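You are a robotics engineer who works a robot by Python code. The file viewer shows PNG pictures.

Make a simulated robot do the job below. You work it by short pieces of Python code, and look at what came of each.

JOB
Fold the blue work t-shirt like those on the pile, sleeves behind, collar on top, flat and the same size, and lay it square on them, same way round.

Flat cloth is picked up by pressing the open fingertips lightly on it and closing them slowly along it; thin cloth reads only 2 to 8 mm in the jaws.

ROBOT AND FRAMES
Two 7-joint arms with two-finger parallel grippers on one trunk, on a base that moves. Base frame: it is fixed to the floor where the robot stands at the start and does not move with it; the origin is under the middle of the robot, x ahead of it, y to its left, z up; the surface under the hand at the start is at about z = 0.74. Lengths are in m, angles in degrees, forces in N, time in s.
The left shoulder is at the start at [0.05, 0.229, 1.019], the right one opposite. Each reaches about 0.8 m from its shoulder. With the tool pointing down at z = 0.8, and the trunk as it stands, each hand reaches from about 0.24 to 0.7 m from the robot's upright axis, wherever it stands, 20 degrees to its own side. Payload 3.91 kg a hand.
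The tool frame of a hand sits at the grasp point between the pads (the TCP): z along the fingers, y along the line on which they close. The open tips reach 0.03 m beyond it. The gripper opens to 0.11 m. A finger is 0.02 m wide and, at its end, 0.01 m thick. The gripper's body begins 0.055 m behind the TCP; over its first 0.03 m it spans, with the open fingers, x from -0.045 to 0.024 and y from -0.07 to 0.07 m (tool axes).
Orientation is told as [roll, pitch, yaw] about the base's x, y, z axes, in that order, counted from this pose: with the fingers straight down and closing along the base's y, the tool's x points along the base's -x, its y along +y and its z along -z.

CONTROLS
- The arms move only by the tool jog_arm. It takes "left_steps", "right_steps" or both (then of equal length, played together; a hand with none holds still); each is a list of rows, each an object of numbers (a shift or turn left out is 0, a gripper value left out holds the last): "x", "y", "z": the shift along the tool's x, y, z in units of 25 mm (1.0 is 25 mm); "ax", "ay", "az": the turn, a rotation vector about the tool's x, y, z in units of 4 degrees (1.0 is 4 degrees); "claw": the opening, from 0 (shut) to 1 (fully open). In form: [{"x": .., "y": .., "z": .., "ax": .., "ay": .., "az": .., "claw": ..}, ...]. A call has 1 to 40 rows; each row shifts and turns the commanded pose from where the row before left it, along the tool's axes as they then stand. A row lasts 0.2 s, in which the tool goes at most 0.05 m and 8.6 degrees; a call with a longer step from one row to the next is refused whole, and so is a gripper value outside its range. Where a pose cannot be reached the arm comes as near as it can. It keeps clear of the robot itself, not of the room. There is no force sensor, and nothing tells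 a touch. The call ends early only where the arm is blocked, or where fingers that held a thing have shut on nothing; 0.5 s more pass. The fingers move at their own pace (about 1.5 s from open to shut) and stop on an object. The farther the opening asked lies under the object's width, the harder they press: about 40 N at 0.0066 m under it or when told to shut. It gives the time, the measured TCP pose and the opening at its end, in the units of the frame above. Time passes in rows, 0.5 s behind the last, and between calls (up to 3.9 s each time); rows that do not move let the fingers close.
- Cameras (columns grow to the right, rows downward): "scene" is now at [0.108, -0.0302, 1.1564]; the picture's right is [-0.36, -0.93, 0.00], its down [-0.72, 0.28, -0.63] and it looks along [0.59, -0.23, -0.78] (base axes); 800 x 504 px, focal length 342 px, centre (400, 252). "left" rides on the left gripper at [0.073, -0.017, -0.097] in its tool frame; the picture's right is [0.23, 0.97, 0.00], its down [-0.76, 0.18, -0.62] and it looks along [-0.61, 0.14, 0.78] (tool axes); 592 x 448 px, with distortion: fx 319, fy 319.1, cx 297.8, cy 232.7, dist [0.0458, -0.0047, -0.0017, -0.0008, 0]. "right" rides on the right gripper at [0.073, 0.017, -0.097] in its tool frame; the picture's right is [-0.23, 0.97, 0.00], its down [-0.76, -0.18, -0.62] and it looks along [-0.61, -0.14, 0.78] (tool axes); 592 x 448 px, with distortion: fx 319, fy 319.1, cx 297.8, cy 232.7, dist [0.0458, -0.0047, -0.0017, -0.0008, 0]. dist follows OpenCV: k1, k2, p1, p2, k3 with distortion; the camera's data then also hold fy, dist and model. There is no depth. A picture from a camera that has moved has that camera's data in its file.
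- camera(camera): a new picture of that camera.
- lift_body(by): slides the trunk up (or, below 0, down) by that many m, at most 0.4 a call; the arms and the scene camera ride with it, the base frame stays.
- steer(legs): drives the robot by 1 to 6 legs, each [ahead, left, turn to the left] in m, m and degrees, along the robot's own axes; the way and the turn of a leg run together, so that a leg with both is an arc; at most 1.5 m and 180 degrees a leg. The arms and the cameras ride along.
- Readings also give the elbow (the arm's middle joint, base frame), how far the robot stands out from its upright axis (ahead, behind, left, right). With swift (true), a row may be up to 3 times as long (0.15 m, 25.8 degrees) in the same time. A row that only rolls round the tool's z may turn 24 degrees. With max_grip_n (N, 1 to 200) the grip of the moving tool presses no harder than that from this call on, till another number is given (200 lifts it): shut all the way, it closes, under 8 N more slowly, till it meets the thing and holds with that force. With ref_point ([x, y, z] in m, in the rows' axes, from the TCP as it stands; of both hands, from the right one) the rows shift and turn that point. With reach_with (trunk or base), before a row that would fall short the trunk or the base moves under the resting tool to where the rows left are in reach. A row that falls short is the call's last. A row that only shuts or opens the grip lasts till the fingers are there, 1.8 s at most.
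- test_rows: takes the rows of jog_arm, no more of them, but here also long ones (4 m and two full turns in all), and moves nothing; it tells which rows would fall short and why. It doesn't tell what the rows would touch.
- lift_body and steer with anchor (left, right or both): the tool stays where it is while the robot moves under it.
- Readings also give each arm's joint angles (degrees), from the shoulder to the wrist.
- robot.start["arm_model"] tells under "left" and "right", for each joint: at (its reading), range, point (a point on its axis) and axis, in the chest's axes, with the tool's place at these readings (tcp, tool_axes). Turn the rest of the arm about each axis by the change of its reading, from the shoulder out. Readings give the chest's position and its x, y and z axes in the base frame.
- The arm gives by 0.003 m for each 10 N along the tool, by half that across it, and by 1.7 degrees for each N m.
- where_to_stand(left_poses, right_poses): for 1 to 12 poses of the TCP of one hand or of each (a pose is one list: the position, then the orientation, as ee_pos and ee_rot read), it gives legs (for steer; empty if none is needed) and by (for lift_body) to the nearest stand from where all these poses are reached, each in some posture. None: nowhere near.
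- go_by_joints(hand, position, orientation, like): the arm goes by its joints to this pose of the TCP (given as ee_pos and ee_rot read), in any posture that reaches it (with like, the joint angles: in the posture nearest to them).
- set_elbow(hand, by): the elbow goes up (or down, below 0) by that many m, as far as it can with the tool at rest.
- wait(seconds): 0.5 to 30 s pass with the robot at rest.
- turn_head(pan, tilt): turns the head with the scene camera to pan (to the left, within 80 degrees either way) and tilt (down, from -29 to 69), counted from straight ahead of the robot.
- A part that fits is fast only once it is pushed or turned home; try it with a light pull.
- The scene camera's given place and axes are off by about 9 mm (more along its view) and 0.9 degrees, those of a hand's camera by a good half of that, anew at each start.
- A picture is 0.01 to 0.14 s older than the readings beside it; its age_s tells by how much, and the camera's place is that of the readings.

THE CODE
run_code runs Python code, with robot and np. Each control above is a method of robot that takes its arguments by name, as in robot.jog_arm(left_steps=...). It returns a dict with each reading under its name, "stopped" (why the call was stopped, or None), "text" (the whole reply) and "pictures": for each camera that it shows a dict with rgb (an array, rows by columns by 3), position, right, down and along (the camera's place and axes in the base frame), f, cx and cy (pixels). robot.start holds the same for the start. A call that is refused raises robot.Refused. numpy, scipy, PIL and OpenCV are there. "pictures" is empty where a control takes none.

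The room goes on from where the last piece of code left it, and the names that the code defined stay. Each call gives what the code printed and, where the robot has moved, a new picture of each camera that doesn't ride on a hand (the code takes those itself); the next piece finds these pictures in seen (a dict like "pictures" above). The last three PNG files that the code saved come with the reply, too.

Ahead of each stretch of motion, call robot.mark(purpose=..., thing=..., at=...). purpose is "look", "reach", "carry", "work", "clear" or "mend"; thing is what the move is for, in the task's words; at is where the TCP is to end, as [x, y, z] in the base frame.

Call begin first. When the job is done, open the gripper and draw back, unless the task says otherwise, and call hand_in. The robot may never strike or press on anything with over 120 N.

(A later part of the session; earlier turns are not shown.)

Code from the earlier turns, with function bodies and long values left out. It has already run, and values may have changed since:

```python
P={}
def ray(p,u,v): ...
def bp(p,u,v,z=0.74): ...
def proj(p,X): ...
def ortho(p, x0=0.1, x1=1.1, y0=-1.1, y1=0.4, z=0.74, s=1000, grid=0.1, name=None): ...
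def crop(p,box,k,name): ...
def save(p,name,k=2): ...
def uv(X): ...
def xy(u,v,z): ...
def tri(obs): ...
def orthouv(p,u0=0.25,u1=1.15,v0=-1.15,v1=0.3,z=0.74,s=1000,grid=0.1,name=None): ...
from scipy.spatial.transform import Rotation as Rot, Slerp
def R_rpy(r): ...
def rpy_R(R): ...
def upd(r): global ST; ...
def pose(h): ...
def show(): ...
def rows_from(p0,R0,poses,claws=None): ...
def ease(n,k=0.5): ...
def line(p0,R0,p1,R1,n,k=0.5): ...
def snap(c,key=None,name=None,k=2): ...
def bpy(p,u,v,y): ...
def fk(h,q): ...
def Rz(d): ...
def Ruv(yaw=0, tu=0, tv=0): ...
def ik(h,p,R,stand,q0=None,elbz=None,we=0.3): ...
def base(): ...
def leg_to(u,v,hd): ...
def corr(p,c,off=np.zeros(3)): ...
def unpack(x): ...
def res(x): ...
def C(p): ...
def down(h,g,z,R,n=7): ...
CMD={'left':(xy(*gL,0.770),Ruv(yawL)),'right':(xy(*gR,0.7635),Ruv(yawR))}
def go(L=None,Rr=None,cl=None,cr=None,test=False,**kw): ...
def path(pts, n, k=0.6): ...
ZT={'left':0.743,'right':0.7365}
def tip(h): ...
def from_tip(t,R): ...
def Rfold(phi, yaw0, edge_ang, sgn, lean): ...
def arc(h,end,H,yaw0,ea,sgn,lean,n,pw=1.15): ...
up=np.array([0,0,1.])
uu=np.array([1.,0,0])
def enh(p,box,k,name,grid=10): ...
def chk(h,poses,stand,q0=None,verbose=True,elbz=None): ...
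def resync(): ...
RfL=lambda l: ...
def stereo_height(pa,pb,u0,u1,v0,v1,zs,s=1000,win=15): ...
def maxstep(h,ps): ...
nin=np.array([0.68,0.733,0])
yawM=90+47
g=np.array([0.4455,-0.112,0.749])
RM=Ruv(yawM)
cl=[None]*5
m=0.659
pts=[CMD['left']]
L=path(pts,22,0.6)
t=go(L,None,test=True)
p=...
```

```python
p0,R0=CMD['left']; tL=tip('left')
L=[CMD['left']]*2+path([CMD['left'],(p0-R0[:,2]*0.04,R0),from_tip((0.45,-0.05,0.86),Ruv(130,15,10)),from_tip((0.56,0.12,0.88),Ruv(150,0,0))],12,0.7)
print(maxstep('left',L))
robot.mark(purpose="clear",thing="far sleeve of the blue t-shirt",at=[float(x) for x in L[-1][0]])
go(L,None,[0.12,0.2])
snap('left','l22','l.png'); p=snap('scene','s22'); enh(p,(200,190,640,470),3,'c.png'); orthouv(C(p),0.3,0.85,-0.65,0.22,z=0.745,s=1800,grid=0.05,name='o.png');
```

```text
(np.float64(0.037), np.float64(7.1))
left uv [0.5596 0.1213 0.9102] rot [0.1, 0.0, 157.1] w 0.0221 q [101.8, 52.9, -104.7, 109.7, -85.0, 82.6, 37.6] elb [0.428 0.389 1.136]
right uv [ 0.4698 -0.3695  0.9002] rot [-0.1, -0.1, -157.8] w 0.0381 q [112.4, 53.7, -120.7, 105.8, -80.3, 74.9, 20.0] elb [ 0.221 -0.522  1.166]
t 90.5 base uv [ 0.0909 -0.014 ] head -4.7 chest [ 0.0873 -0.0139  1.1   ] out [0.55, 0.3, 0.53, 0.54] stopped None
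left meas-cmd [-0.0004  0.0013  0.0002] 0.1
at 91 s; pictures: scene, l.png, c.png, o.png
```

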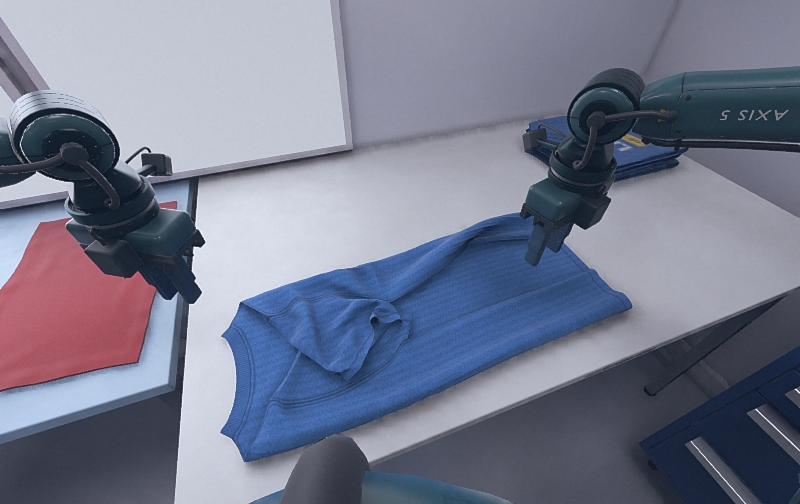

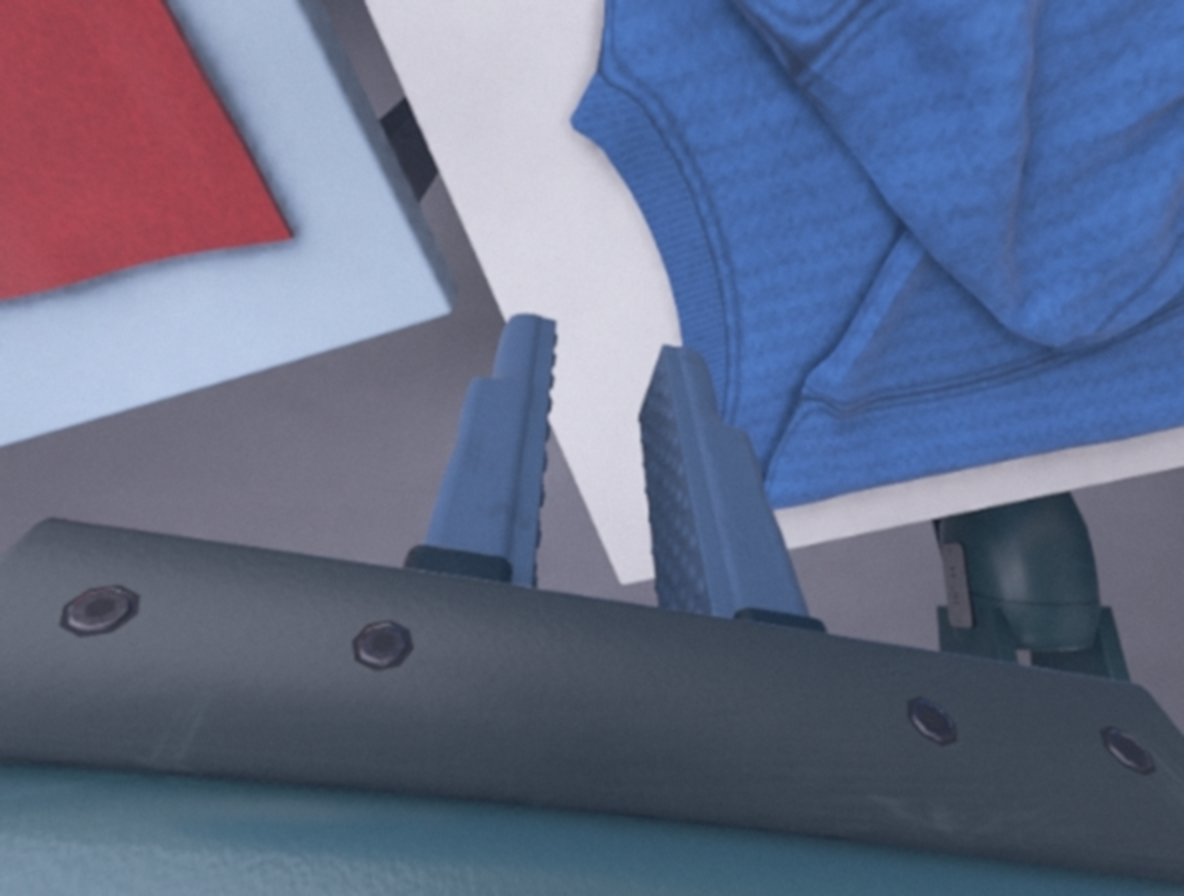

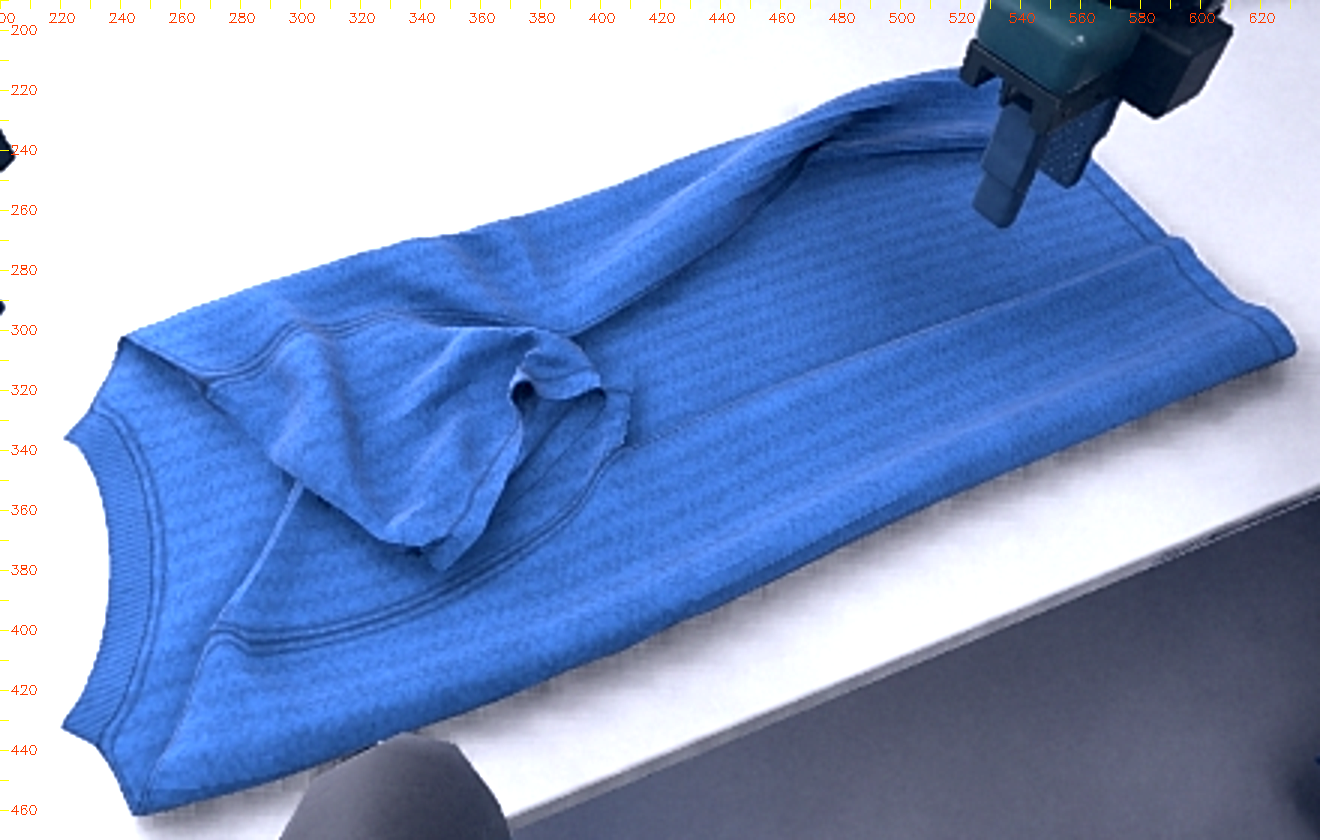

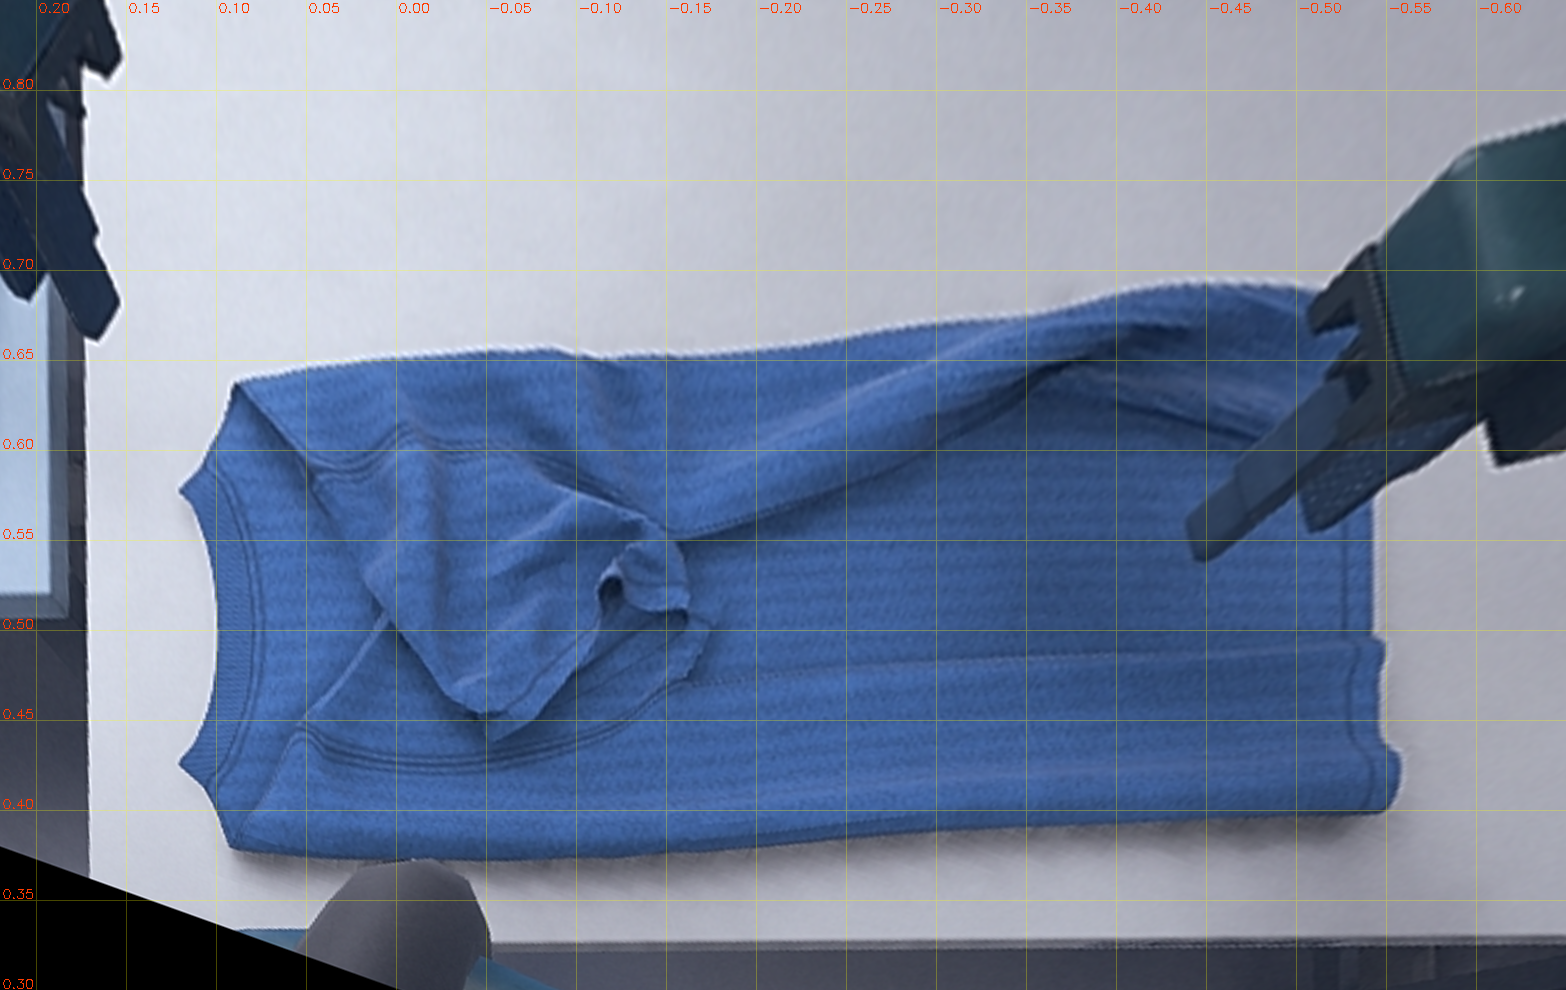

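```python
Rr=path([CMD['right'],from_tip((0.56,-0.36,0.86),Ruv(-125)),from_tip((0.615,-0.37,0.82),Ruv(-90))],12,0.5); print(maxstep('right',Rr))
robot.mark(purpose="mend",thing="arched far flap of the blue t-shirt",at=[float(x) for x in xy(0.635,-0.38,0.775)])
go(None,Rr,None,0.36)
b=snap('right','r23','r.png'); a=snap('scene','s23')
def hmap(a,b,u0,u1,v0,v1,step=0.01,zs=np.arange(0.730,0.80,0.001),th=0.6,s=1500,win=18):
    Z,q=stereo_height(C(a),C(b),u0,u1,v0,v1,zs,s=s,win=win); k=int(round(step*s))
    print('    ',' '.join('%5.2f'%x for x in (v1-np.arange(k,Z.shape[1],k)/s)))
    for i in range(k,Z.shape[0],k): print('%.2f'%(u1-i/s),' '.join('%5d'%x if x!=-9 else '    .' for x in np.where(q[i,k::k]>th,(Z[i,k::k]-0.735)*1000,-9).round()))
hmap(P['s22'],b,0.56,0.72,-0.52,-0.28)
enh(P['s22'],(400,190,560,290),9,'c.png'); orthouv(C(b),0.52,0.74,-0.56,-0.26,z=0.745,s=4500,grid=0.02,name='o.png');
```

```text
(np.float64(0.0163), np.float64(8.0))
left uv [0.5593 0.121  0.9102] rot [0.0, 0.0, 157.1] w 0.0221 q [101.8, 52.8, -104.7, 109.7, -85.1, 82.6, 37.7] elb [0.428 0.388 1.137]
right uv [ 0.6148 -0.37    0.8504] rot [0.0, 0.0, -82.9] w 0.0381 q [94.8, 29.8, -112.2, 62.2, -76.7, 74.6, -72.2] elb [ 0.333 -0.441  1.116]
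t 93.5 base uv [ 0.0909 -0.014 ] head -4.7 chest [ 0.0873 -0.0139  1.1002] out [0.65, 0.3, 0.53, 0.44] stopped None
right meas-cmd [-0.0002  0.      0.0004] 0.1
     -0.29 -0.30 -0.31 -0.32 -0.33 -0.34 -0.35 -0.36 -0.37 -0.38 -0.39 -0.40 -0.41 -0.42 -0.43 -0.44 -0.45 -0.46 -0.47 -0.48 -0.49 -0.50 -0.51
0.71     .     .     .     .     .     .     .     .     .     .     .     .     .     .     .     .     .     .     .     .     .     .     .
0.70     .     .     .     .     .     .     .     .     .     .     .     .     .     .     .     .     .     .     .     .     .    24    23
0.69     .     .     .     .     .     .     .     .     .     .     .     .     .     .     .     .    26    27    26    23    20     .    23
0.68     .     .     .     .     .    13    14    16     .    24    27    27    27    27    27    28    28    29    27    24     .     .    13
0.67     .     .     .     .     .    14    15    18    20     .    27    28    29     .     .    29    29    29    27    24     .     .     .
0.66     .     .     .     .     .     .     .     .     .     .     .     .     .     .     .     .    31     .     .     .     .     .     .
0.65     .     .     .     .     .     .     .     .     .     .     .     .     .     .     .     .     .     .     .     .     .     .    32
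0.64     .     .     .     .    53    53    20    59     .     .     .     .     .     .     .     .     .     .     .     .     .     .     .
0.63     .     .     .     .     .     .    32     .    29     .     .     .     .     .     .     .     .     .     .     .     .     .     .
0.62     .     .     .     .    30    31    32     .     .     .     .    16    16     .     .     .     .     .     .     .     .     .     .
0.61     .     .     .     .     .     .     .     .     6     .     .     .     5     6    15    15    15     .     .     .     .     .     .
0.60     .     .     .     .     6     6     6     6     6     6     5     .     6     .     .     .     .    15     .     .     .     .     .
0.59     .     .     .     6     6     6     6     6     6     6     5     6     .     .     5     .     .     .     .     .     .     .     .
0.58     .     .     .     6     6     6     6     6     6     5     5     .     .     5     .     .     .     .     .     .     .     .     .
0.57     .     .     6     6     6     6     6     6     6     .     5     .     .     .     .     .     .     .     .     .     .     .     .
at 93 s; pictures: scene, r.png, c.png, o.png
```

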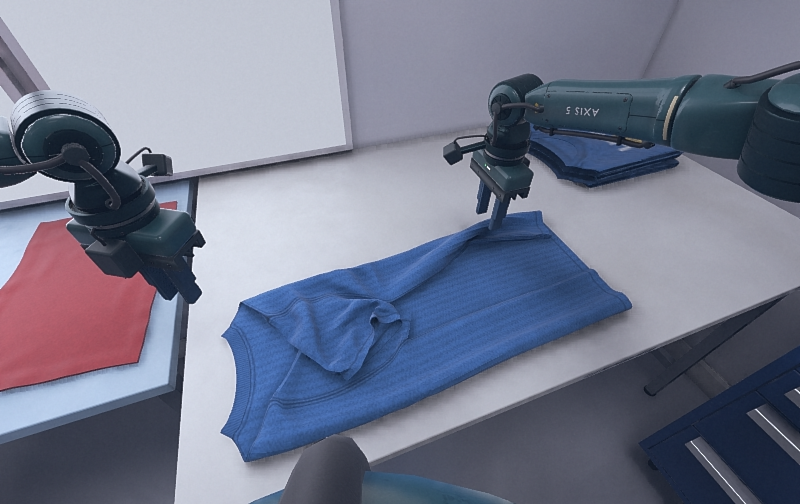

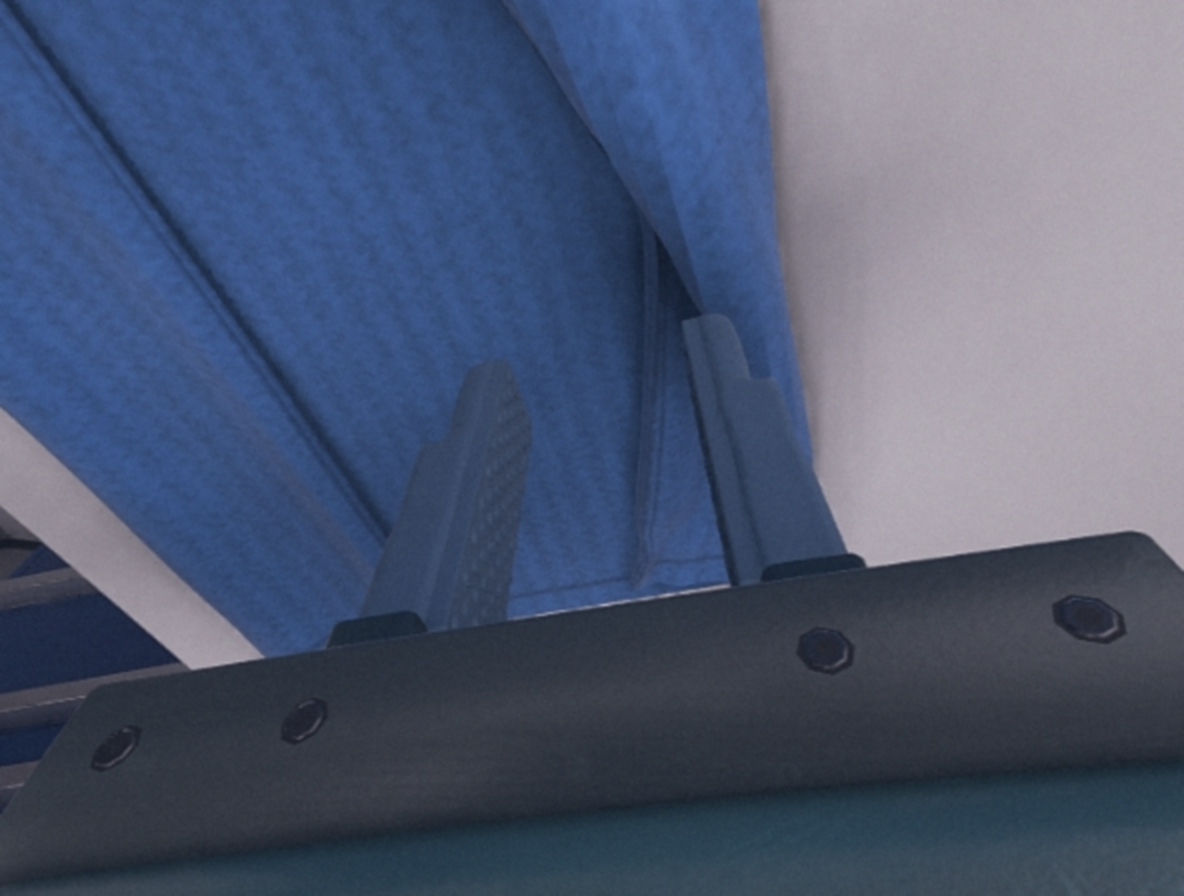

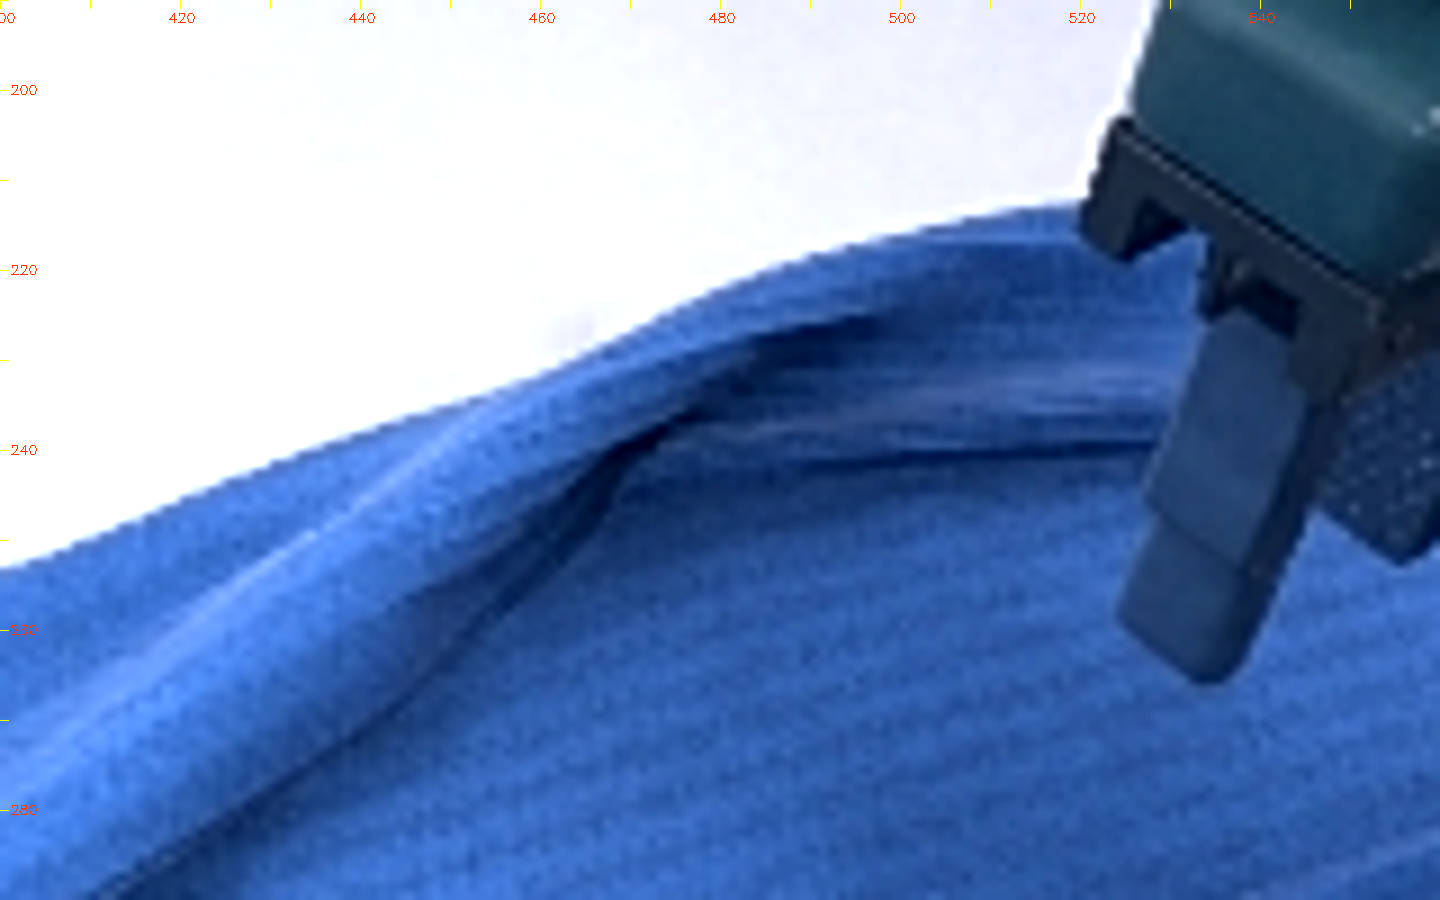

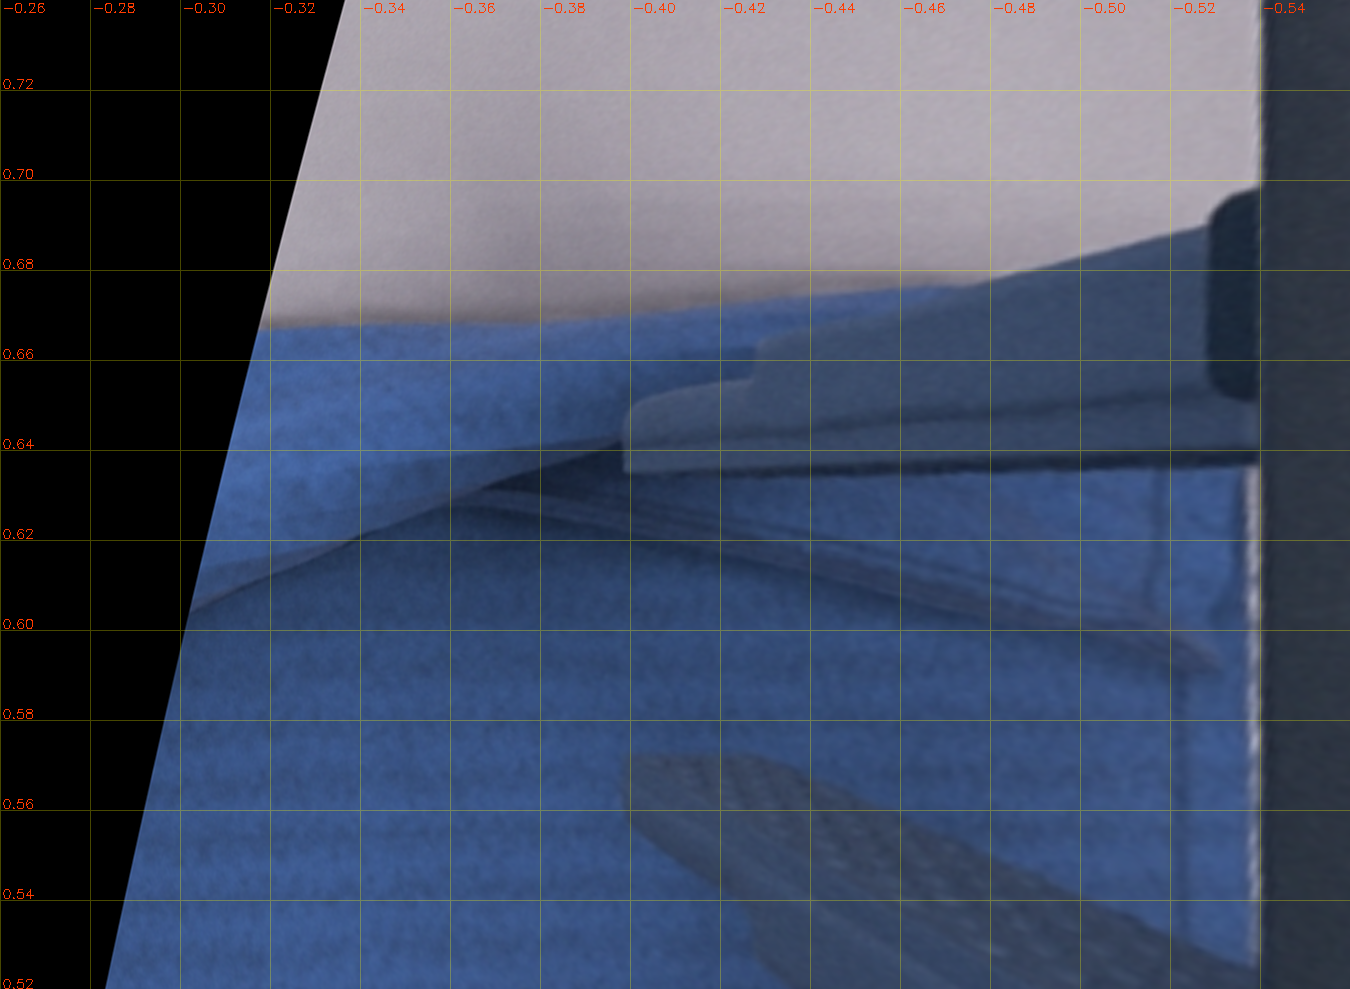

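```python
RM=Ruv(-96); g=np.array([0.639-0.0165,-0.41,0.7425])
Rr=path([CMD['right'],from_tip(g+up*0.03,RM),from_tip(g,RM)],7,0.9); cr=[0.3]*7
for w in (0.026,0.019,0.012,0.005,0.0,0.0):
    Rr.append(from_tip(g+uu*(0.033-max(w,0.003))*0.35,RM)); cr.append(w/0.11)
robot.mark(purpose="mend",thing="arched far flap of the blue t-shirt",at=[float(x) for x in Rr[-1][0]])
go(None,Rr,None,cr)
snap('right','r24','r.png'); p=snap('scene','s24'); enh(p,(400,170,600,290),7,'c.png')
```

```text
left uv [0.5593 0.1211 0.9101] rot [0.0, 0.0, 157.1] w 0.0221 q [101.8, 52.8, -104.7, 109.7, -85.1, 82.6, 37.7] elb [0.428 0.388 1.137]
right uv [ 0.6325 -0.4089  0.7728] rot [0.2, 0.1, -89.1] w 0.0022 q [83.7, 24.1, -111.1, 42.6, -76.0, 69.7, -78.8] elb [ 0.348 -0.416  1.061]
t 96.8 base uv [ 0.0909 -0.014 ] head -4.7 chest [ 0.0873 -0.0138  1.1002] out [0.68, 0.3, 0.53, 0.41] stopped None
right meas-cmd [-0.0005  0.0011  0.0003] 0.2
at 97 s; pictures: scene, r.png, c.png
```

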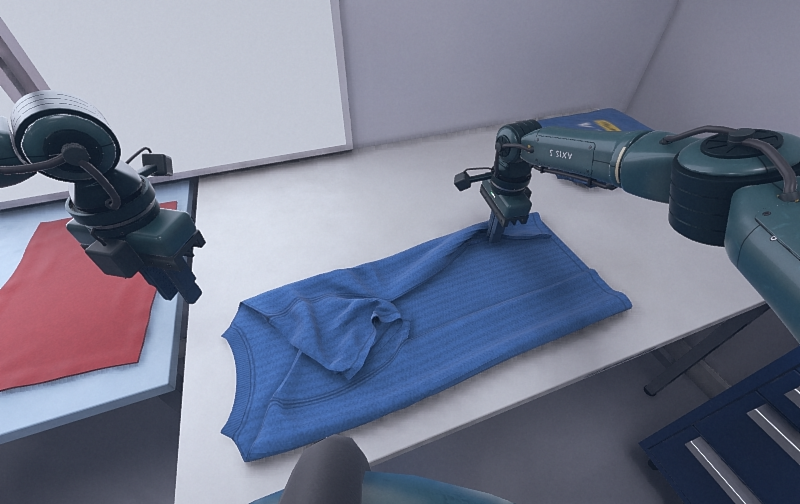

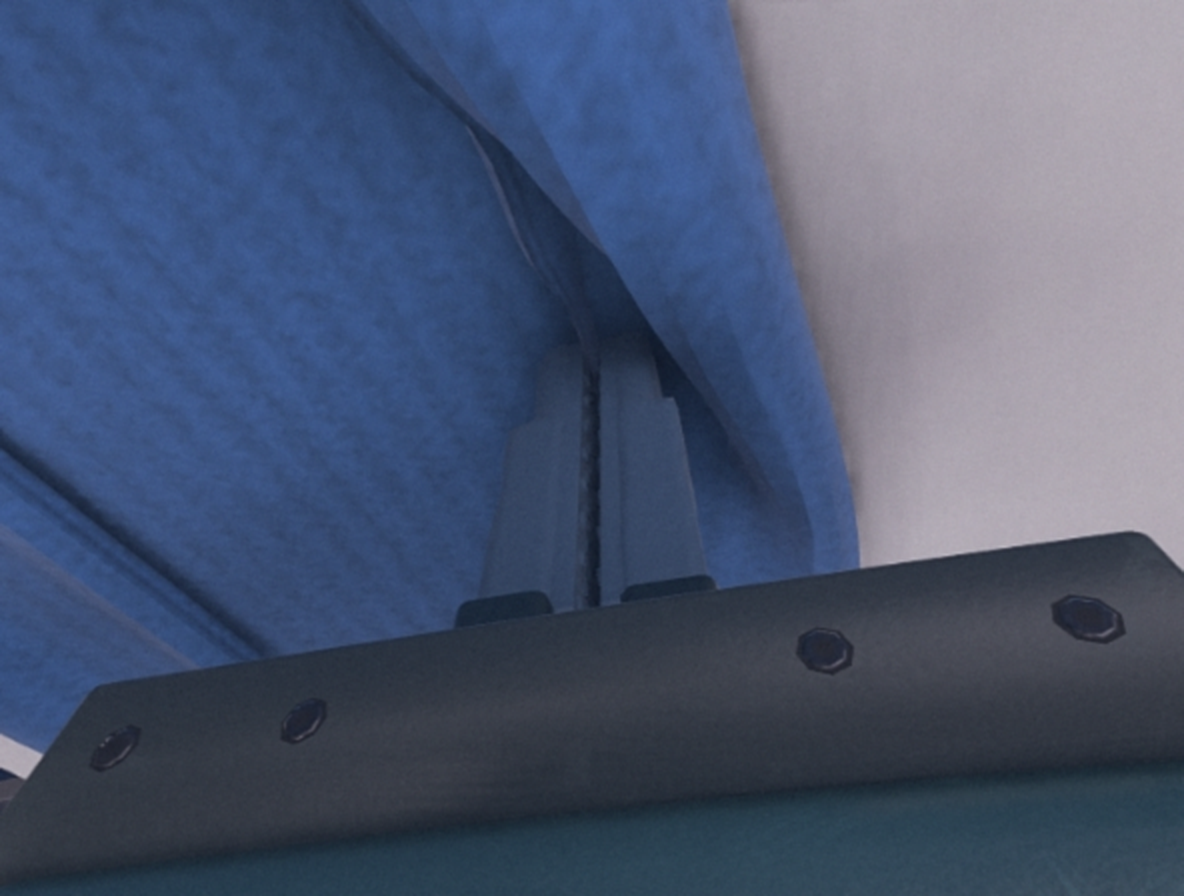

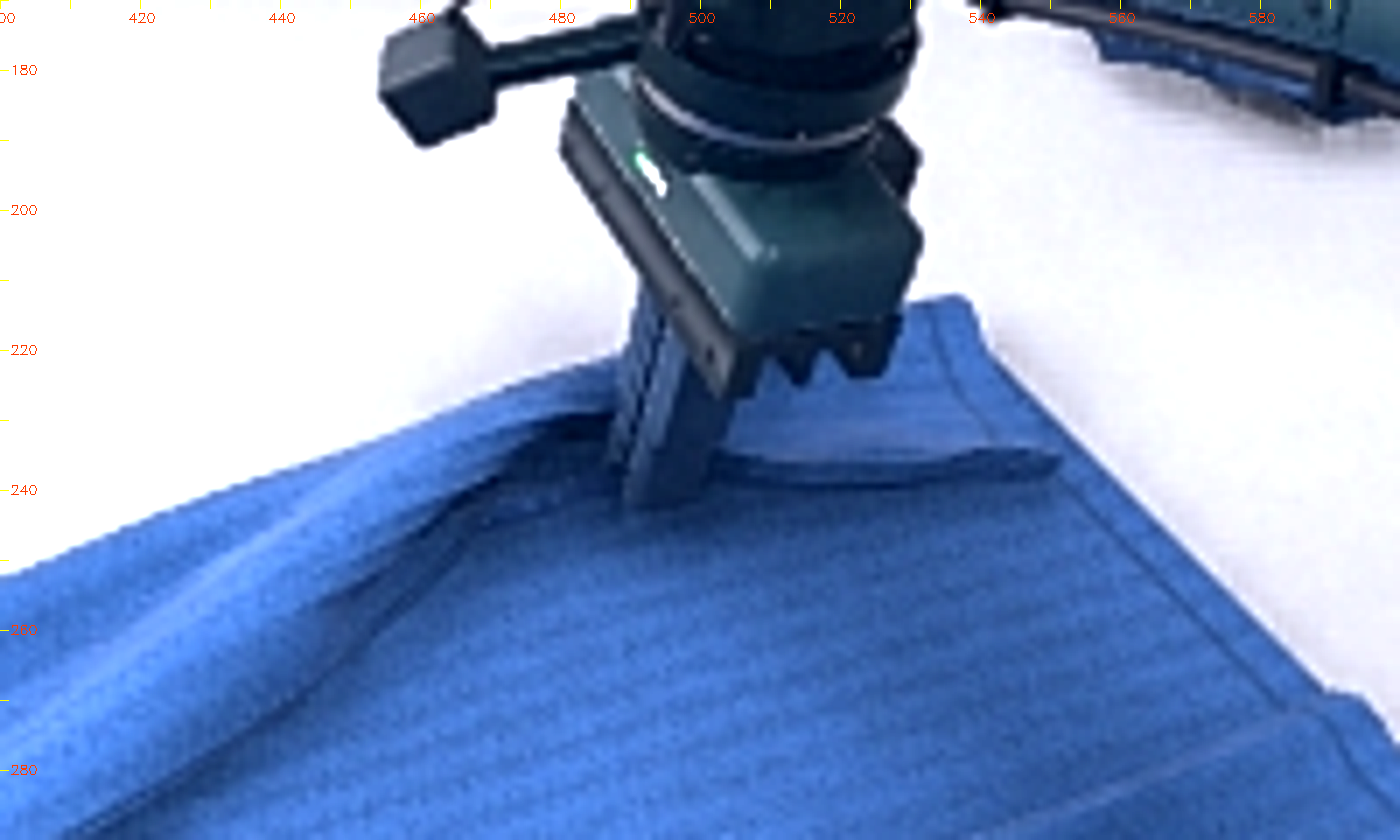

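```python
Rr=path([CMD['right'],from_tip((0.626,-0.411,0.762),Ruv(-96,4)),from_tip((0.608,-0.416,0.767),Ruv(-92,12)),from_tip((0.597,-0.418,0.750),Ruv(-88,22))],8,0.8)
robot.mark(purpose="mend",thing="arched far flap of the blue t-shirt",at=[float(x) for x in Rr[-1][0]])
go(None,Rr)
snap('right','r25','r.png'); p=snap('scene','s25'); enh(p,(340,170,640,350),5,'c.png'); orthouv(C(p),0.3,0.85,-0.65,0.22,z=0.745,s=1800,grid=0.05,name='o.png');
```

```text
left uv [0.5593 0.121  0.9101] rot [0.0, 0.0, 157.1] w 0.0221 q [101.8, 52.8, -104.8, 109.7, -85.0, 82.6, 37.7] elb [0.428 0.388 1.137]
right uv [ 0.5862 -0.4189  0.7783] rot [22.1, -0.7, -81.1] w 0.0022 q [90.6, 47.3, -118.5, 83.6, -98.7, 42.5, -61.0] elb [ 0.262 -0.506  1.093]
t 99.6 base uv [ 0.0909 -0.014 ] head -4.7 chest [ 0.0873 -0.0139  1.1001] out [0.61, 0.3, 0.53, 0.52] stopped None
right meas-cmd [ 0.0005 -0.0009  0.0005] 0.1
at 100 s; pictures: scene, r.png, c.png, o.png
```

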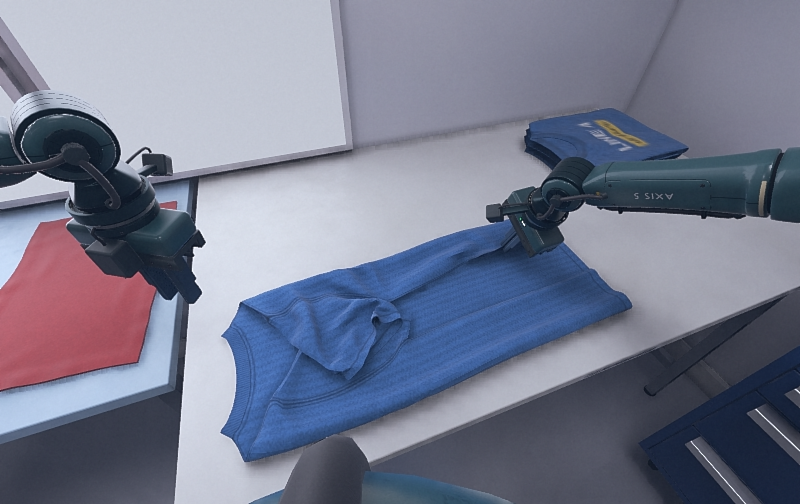

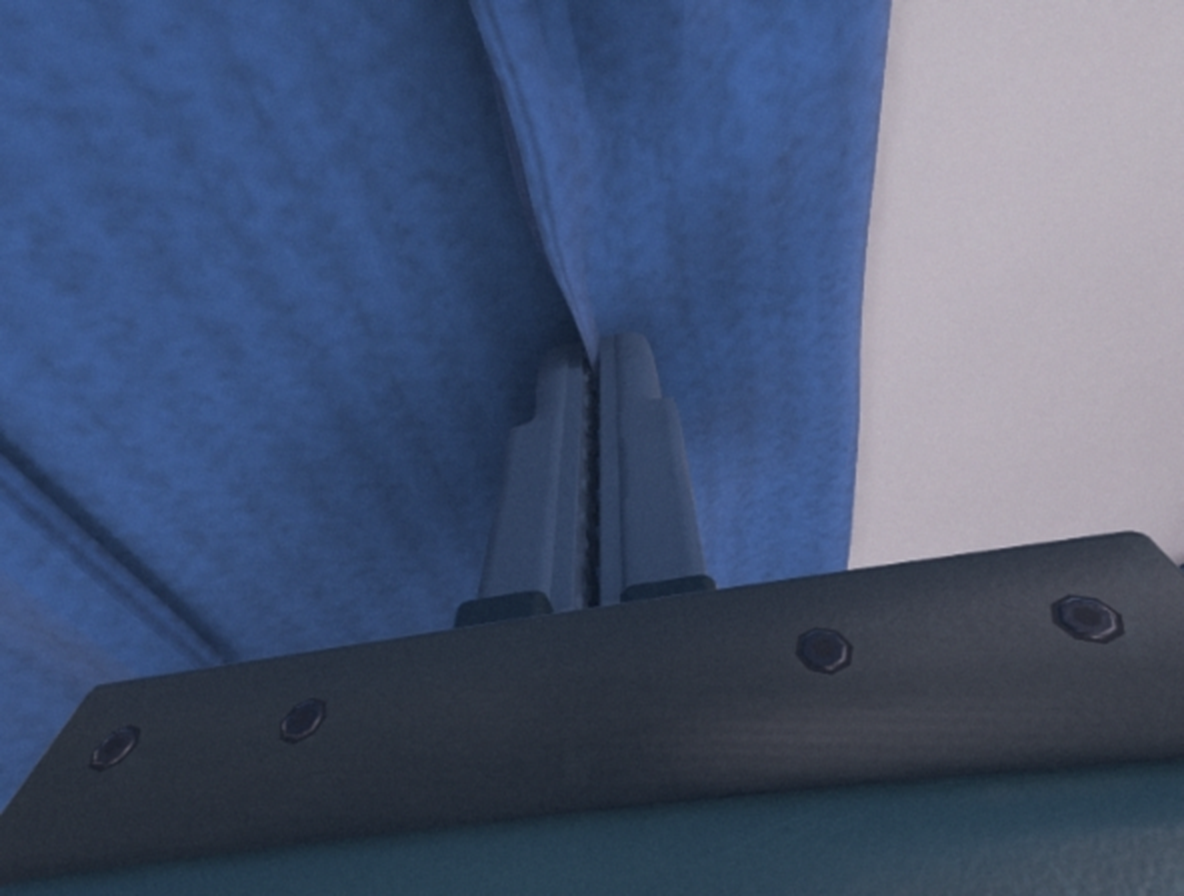

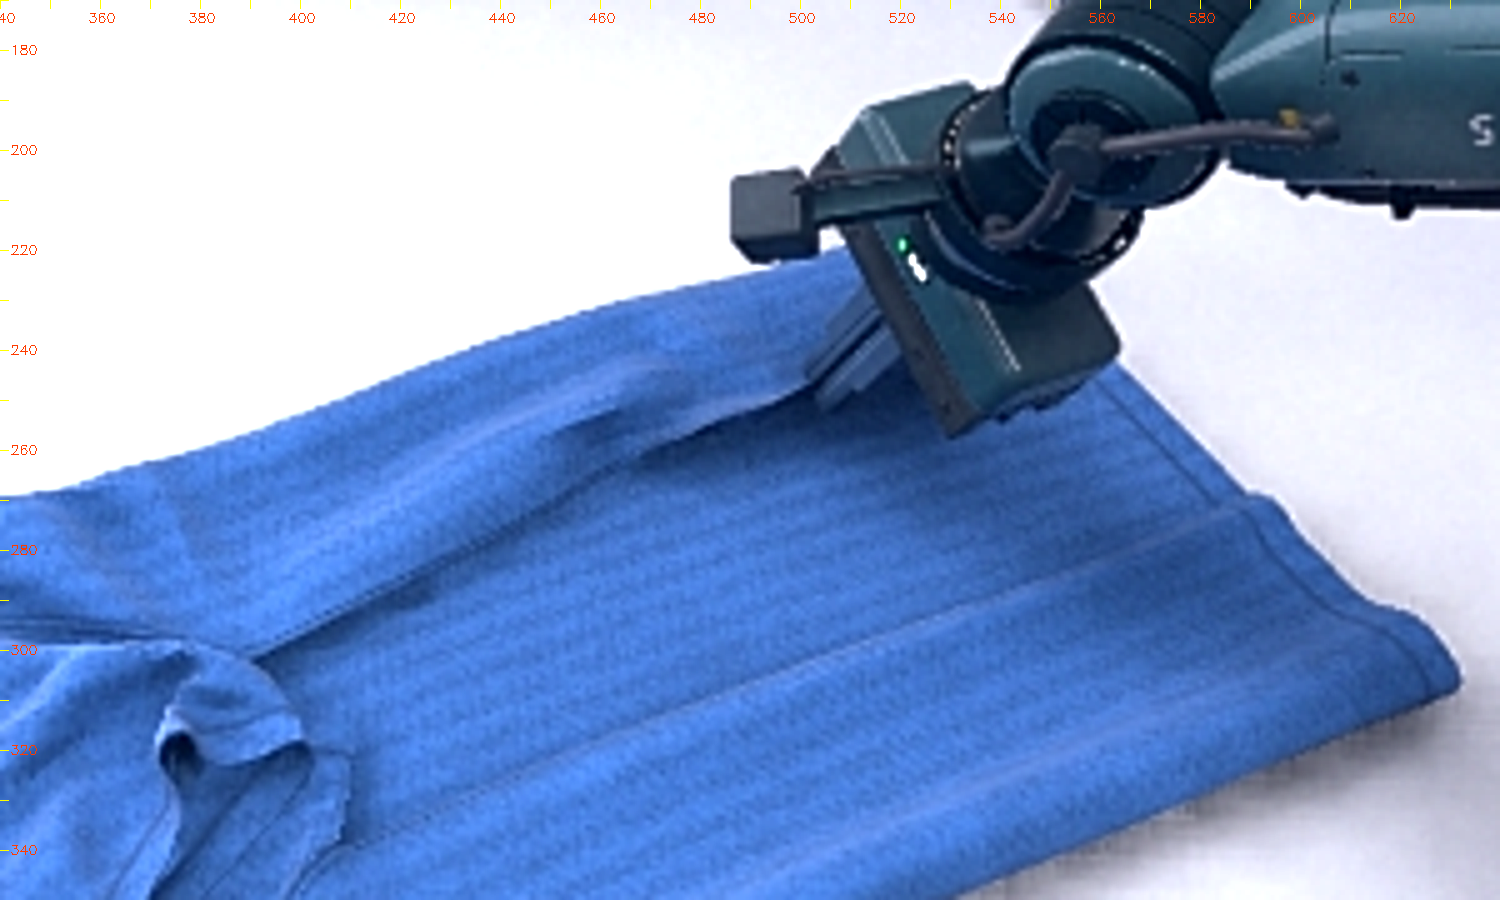

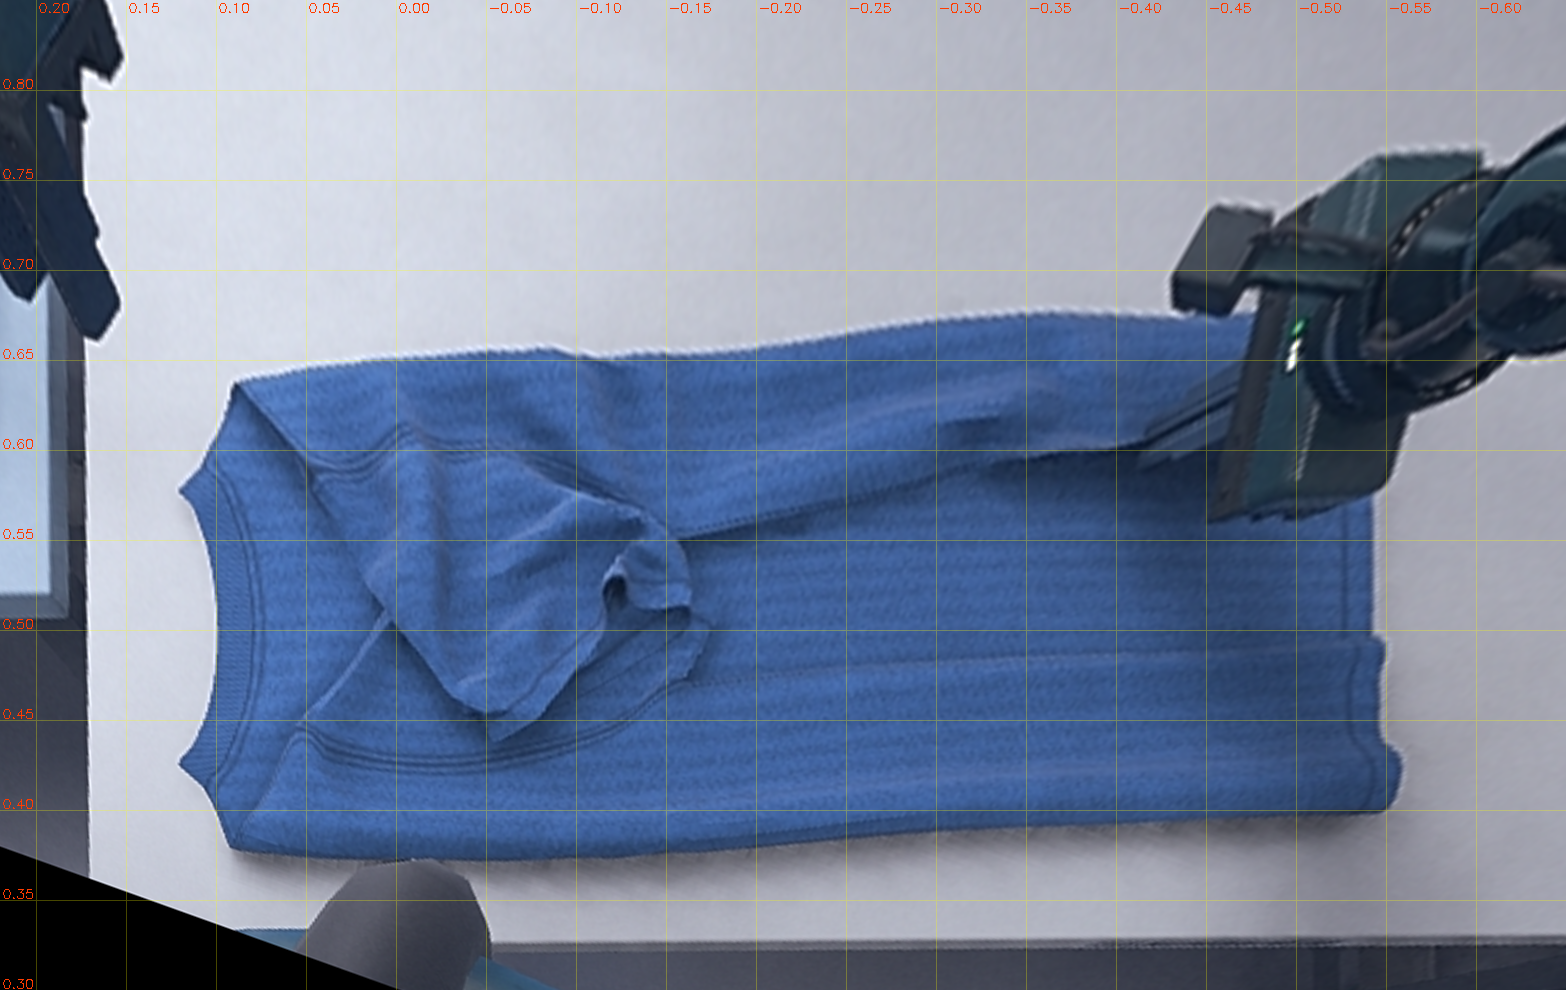

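```python
p0,R0=CMD['right']; sh=np.array([0.009,-0.356,0])
hemR=np.array([0.437,-0.535,0.84]); hemL=np.array([0.638,-0.53,0.845])
Rr=[CMD['right']]*2+path([CMD['right'],(p0-R0[:,2]*0.035,R0),from_tip((0.52,-0.36,0.85),Ruv(-118,8)),from_tip(hemR-sh,Ruv(-178))],18,0.4)
L=[CMD['left']]*5+path([CMD['left'],from_tip((0.64,-0.02,0.87),Ruv(170)),from_tip(hemL-sh,Ruv(182))],15,0.8)
print(maxstep('left',L),maxstep('right',Rr))
t=go(L,Rr,0.34,[0.1,0.18,0.18,0.18,0.18,0.34],test=True)
if 'every row' in t['text']:
    robot.mark(purpose="reach",thing="hem of the blue t-shirt",at=[float(x) for x in xy(0.437,-0.535,0.768)])
    go(L,Rr,0.34,[0.1,0.18,0.18,0.18,0.18,0.34])
    b0=base(); lg=leg_to(b0[0]+sh[0],b0[1]+sh[1],b0[2]); print(lg)
    r=upd(robot.steer(legs=[lg])); show(); resync()
    snap('left','l26','l.png'); snap('right','r26','r.png'); p=snap('scene','s26'); orthouv(C(p),0.3,0.85,-0.7,0.2,z=0.742,s=1750,grid=0.05,name='o.png');
```

```text
(np.float64(0.0284), np.float64(3.6)) (np.float64(0.0218), np.float64(6.8))
every row is in reach
left uv [ 0.6283 -0.1737  0.8749] rot [-0.1, 0.1, -171.1] w 0.037 q [90.7, -7.3, -101.3, 43.1, -81.4, 82.8, 63.6] elb [0.47  0.079 1.1  ]
right uv [ 0.4274 -0.1788  0.8708] rot [0.0, 0.0, -171.2] w 0.037 q [104.3, 30.5, -113.4, 118.1, -86.3, 70.2, 70.6] elb [ 0.324 -0.443  1.161]
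t 104.4 base uv [ 0.0909 -0.014 ] head -4.7 chest [ 0.0873 -0.0139  1.1003] out [0.66, 0.3, 0.3, 0.44] stopped None
left meas-cmd [-0.0007  0.0003 -0.0001] 0.2
right meas-cmd [-0.0006  0.0002  0.0008] 0.2
[0.08100528244251431, -0.34677823492313986, 8.881784197001252e-16]
left uv [ 0.6339 -0.5352  0.875 ] rot [-0.1, 0.2, -171.7] w 0.037 q [90.7, -7.2, -101.3, 43.2, -81.4, 82.8, 63.6] elb [ 0.477 -0.281  1.1  ]
right uv [ 0.4331 -0.5394  0.8705] rot [-0.1, 0.0, -171.5] w 0.037 q [104.3, 30.6, -113.4, 118.1, -86.2, 70.2, 70.3] elb [ 0.326 -0.802  1.161]
t 107.9 base uv [ 0.0928 -0.3714] head -5.6 chest [ 0.0939 -0.3708  1.1005] out [0.66, 0.3, 0.3, 0.44] stopped None
at 108 s; pictures: scene, l.png, r.png, o.png
```

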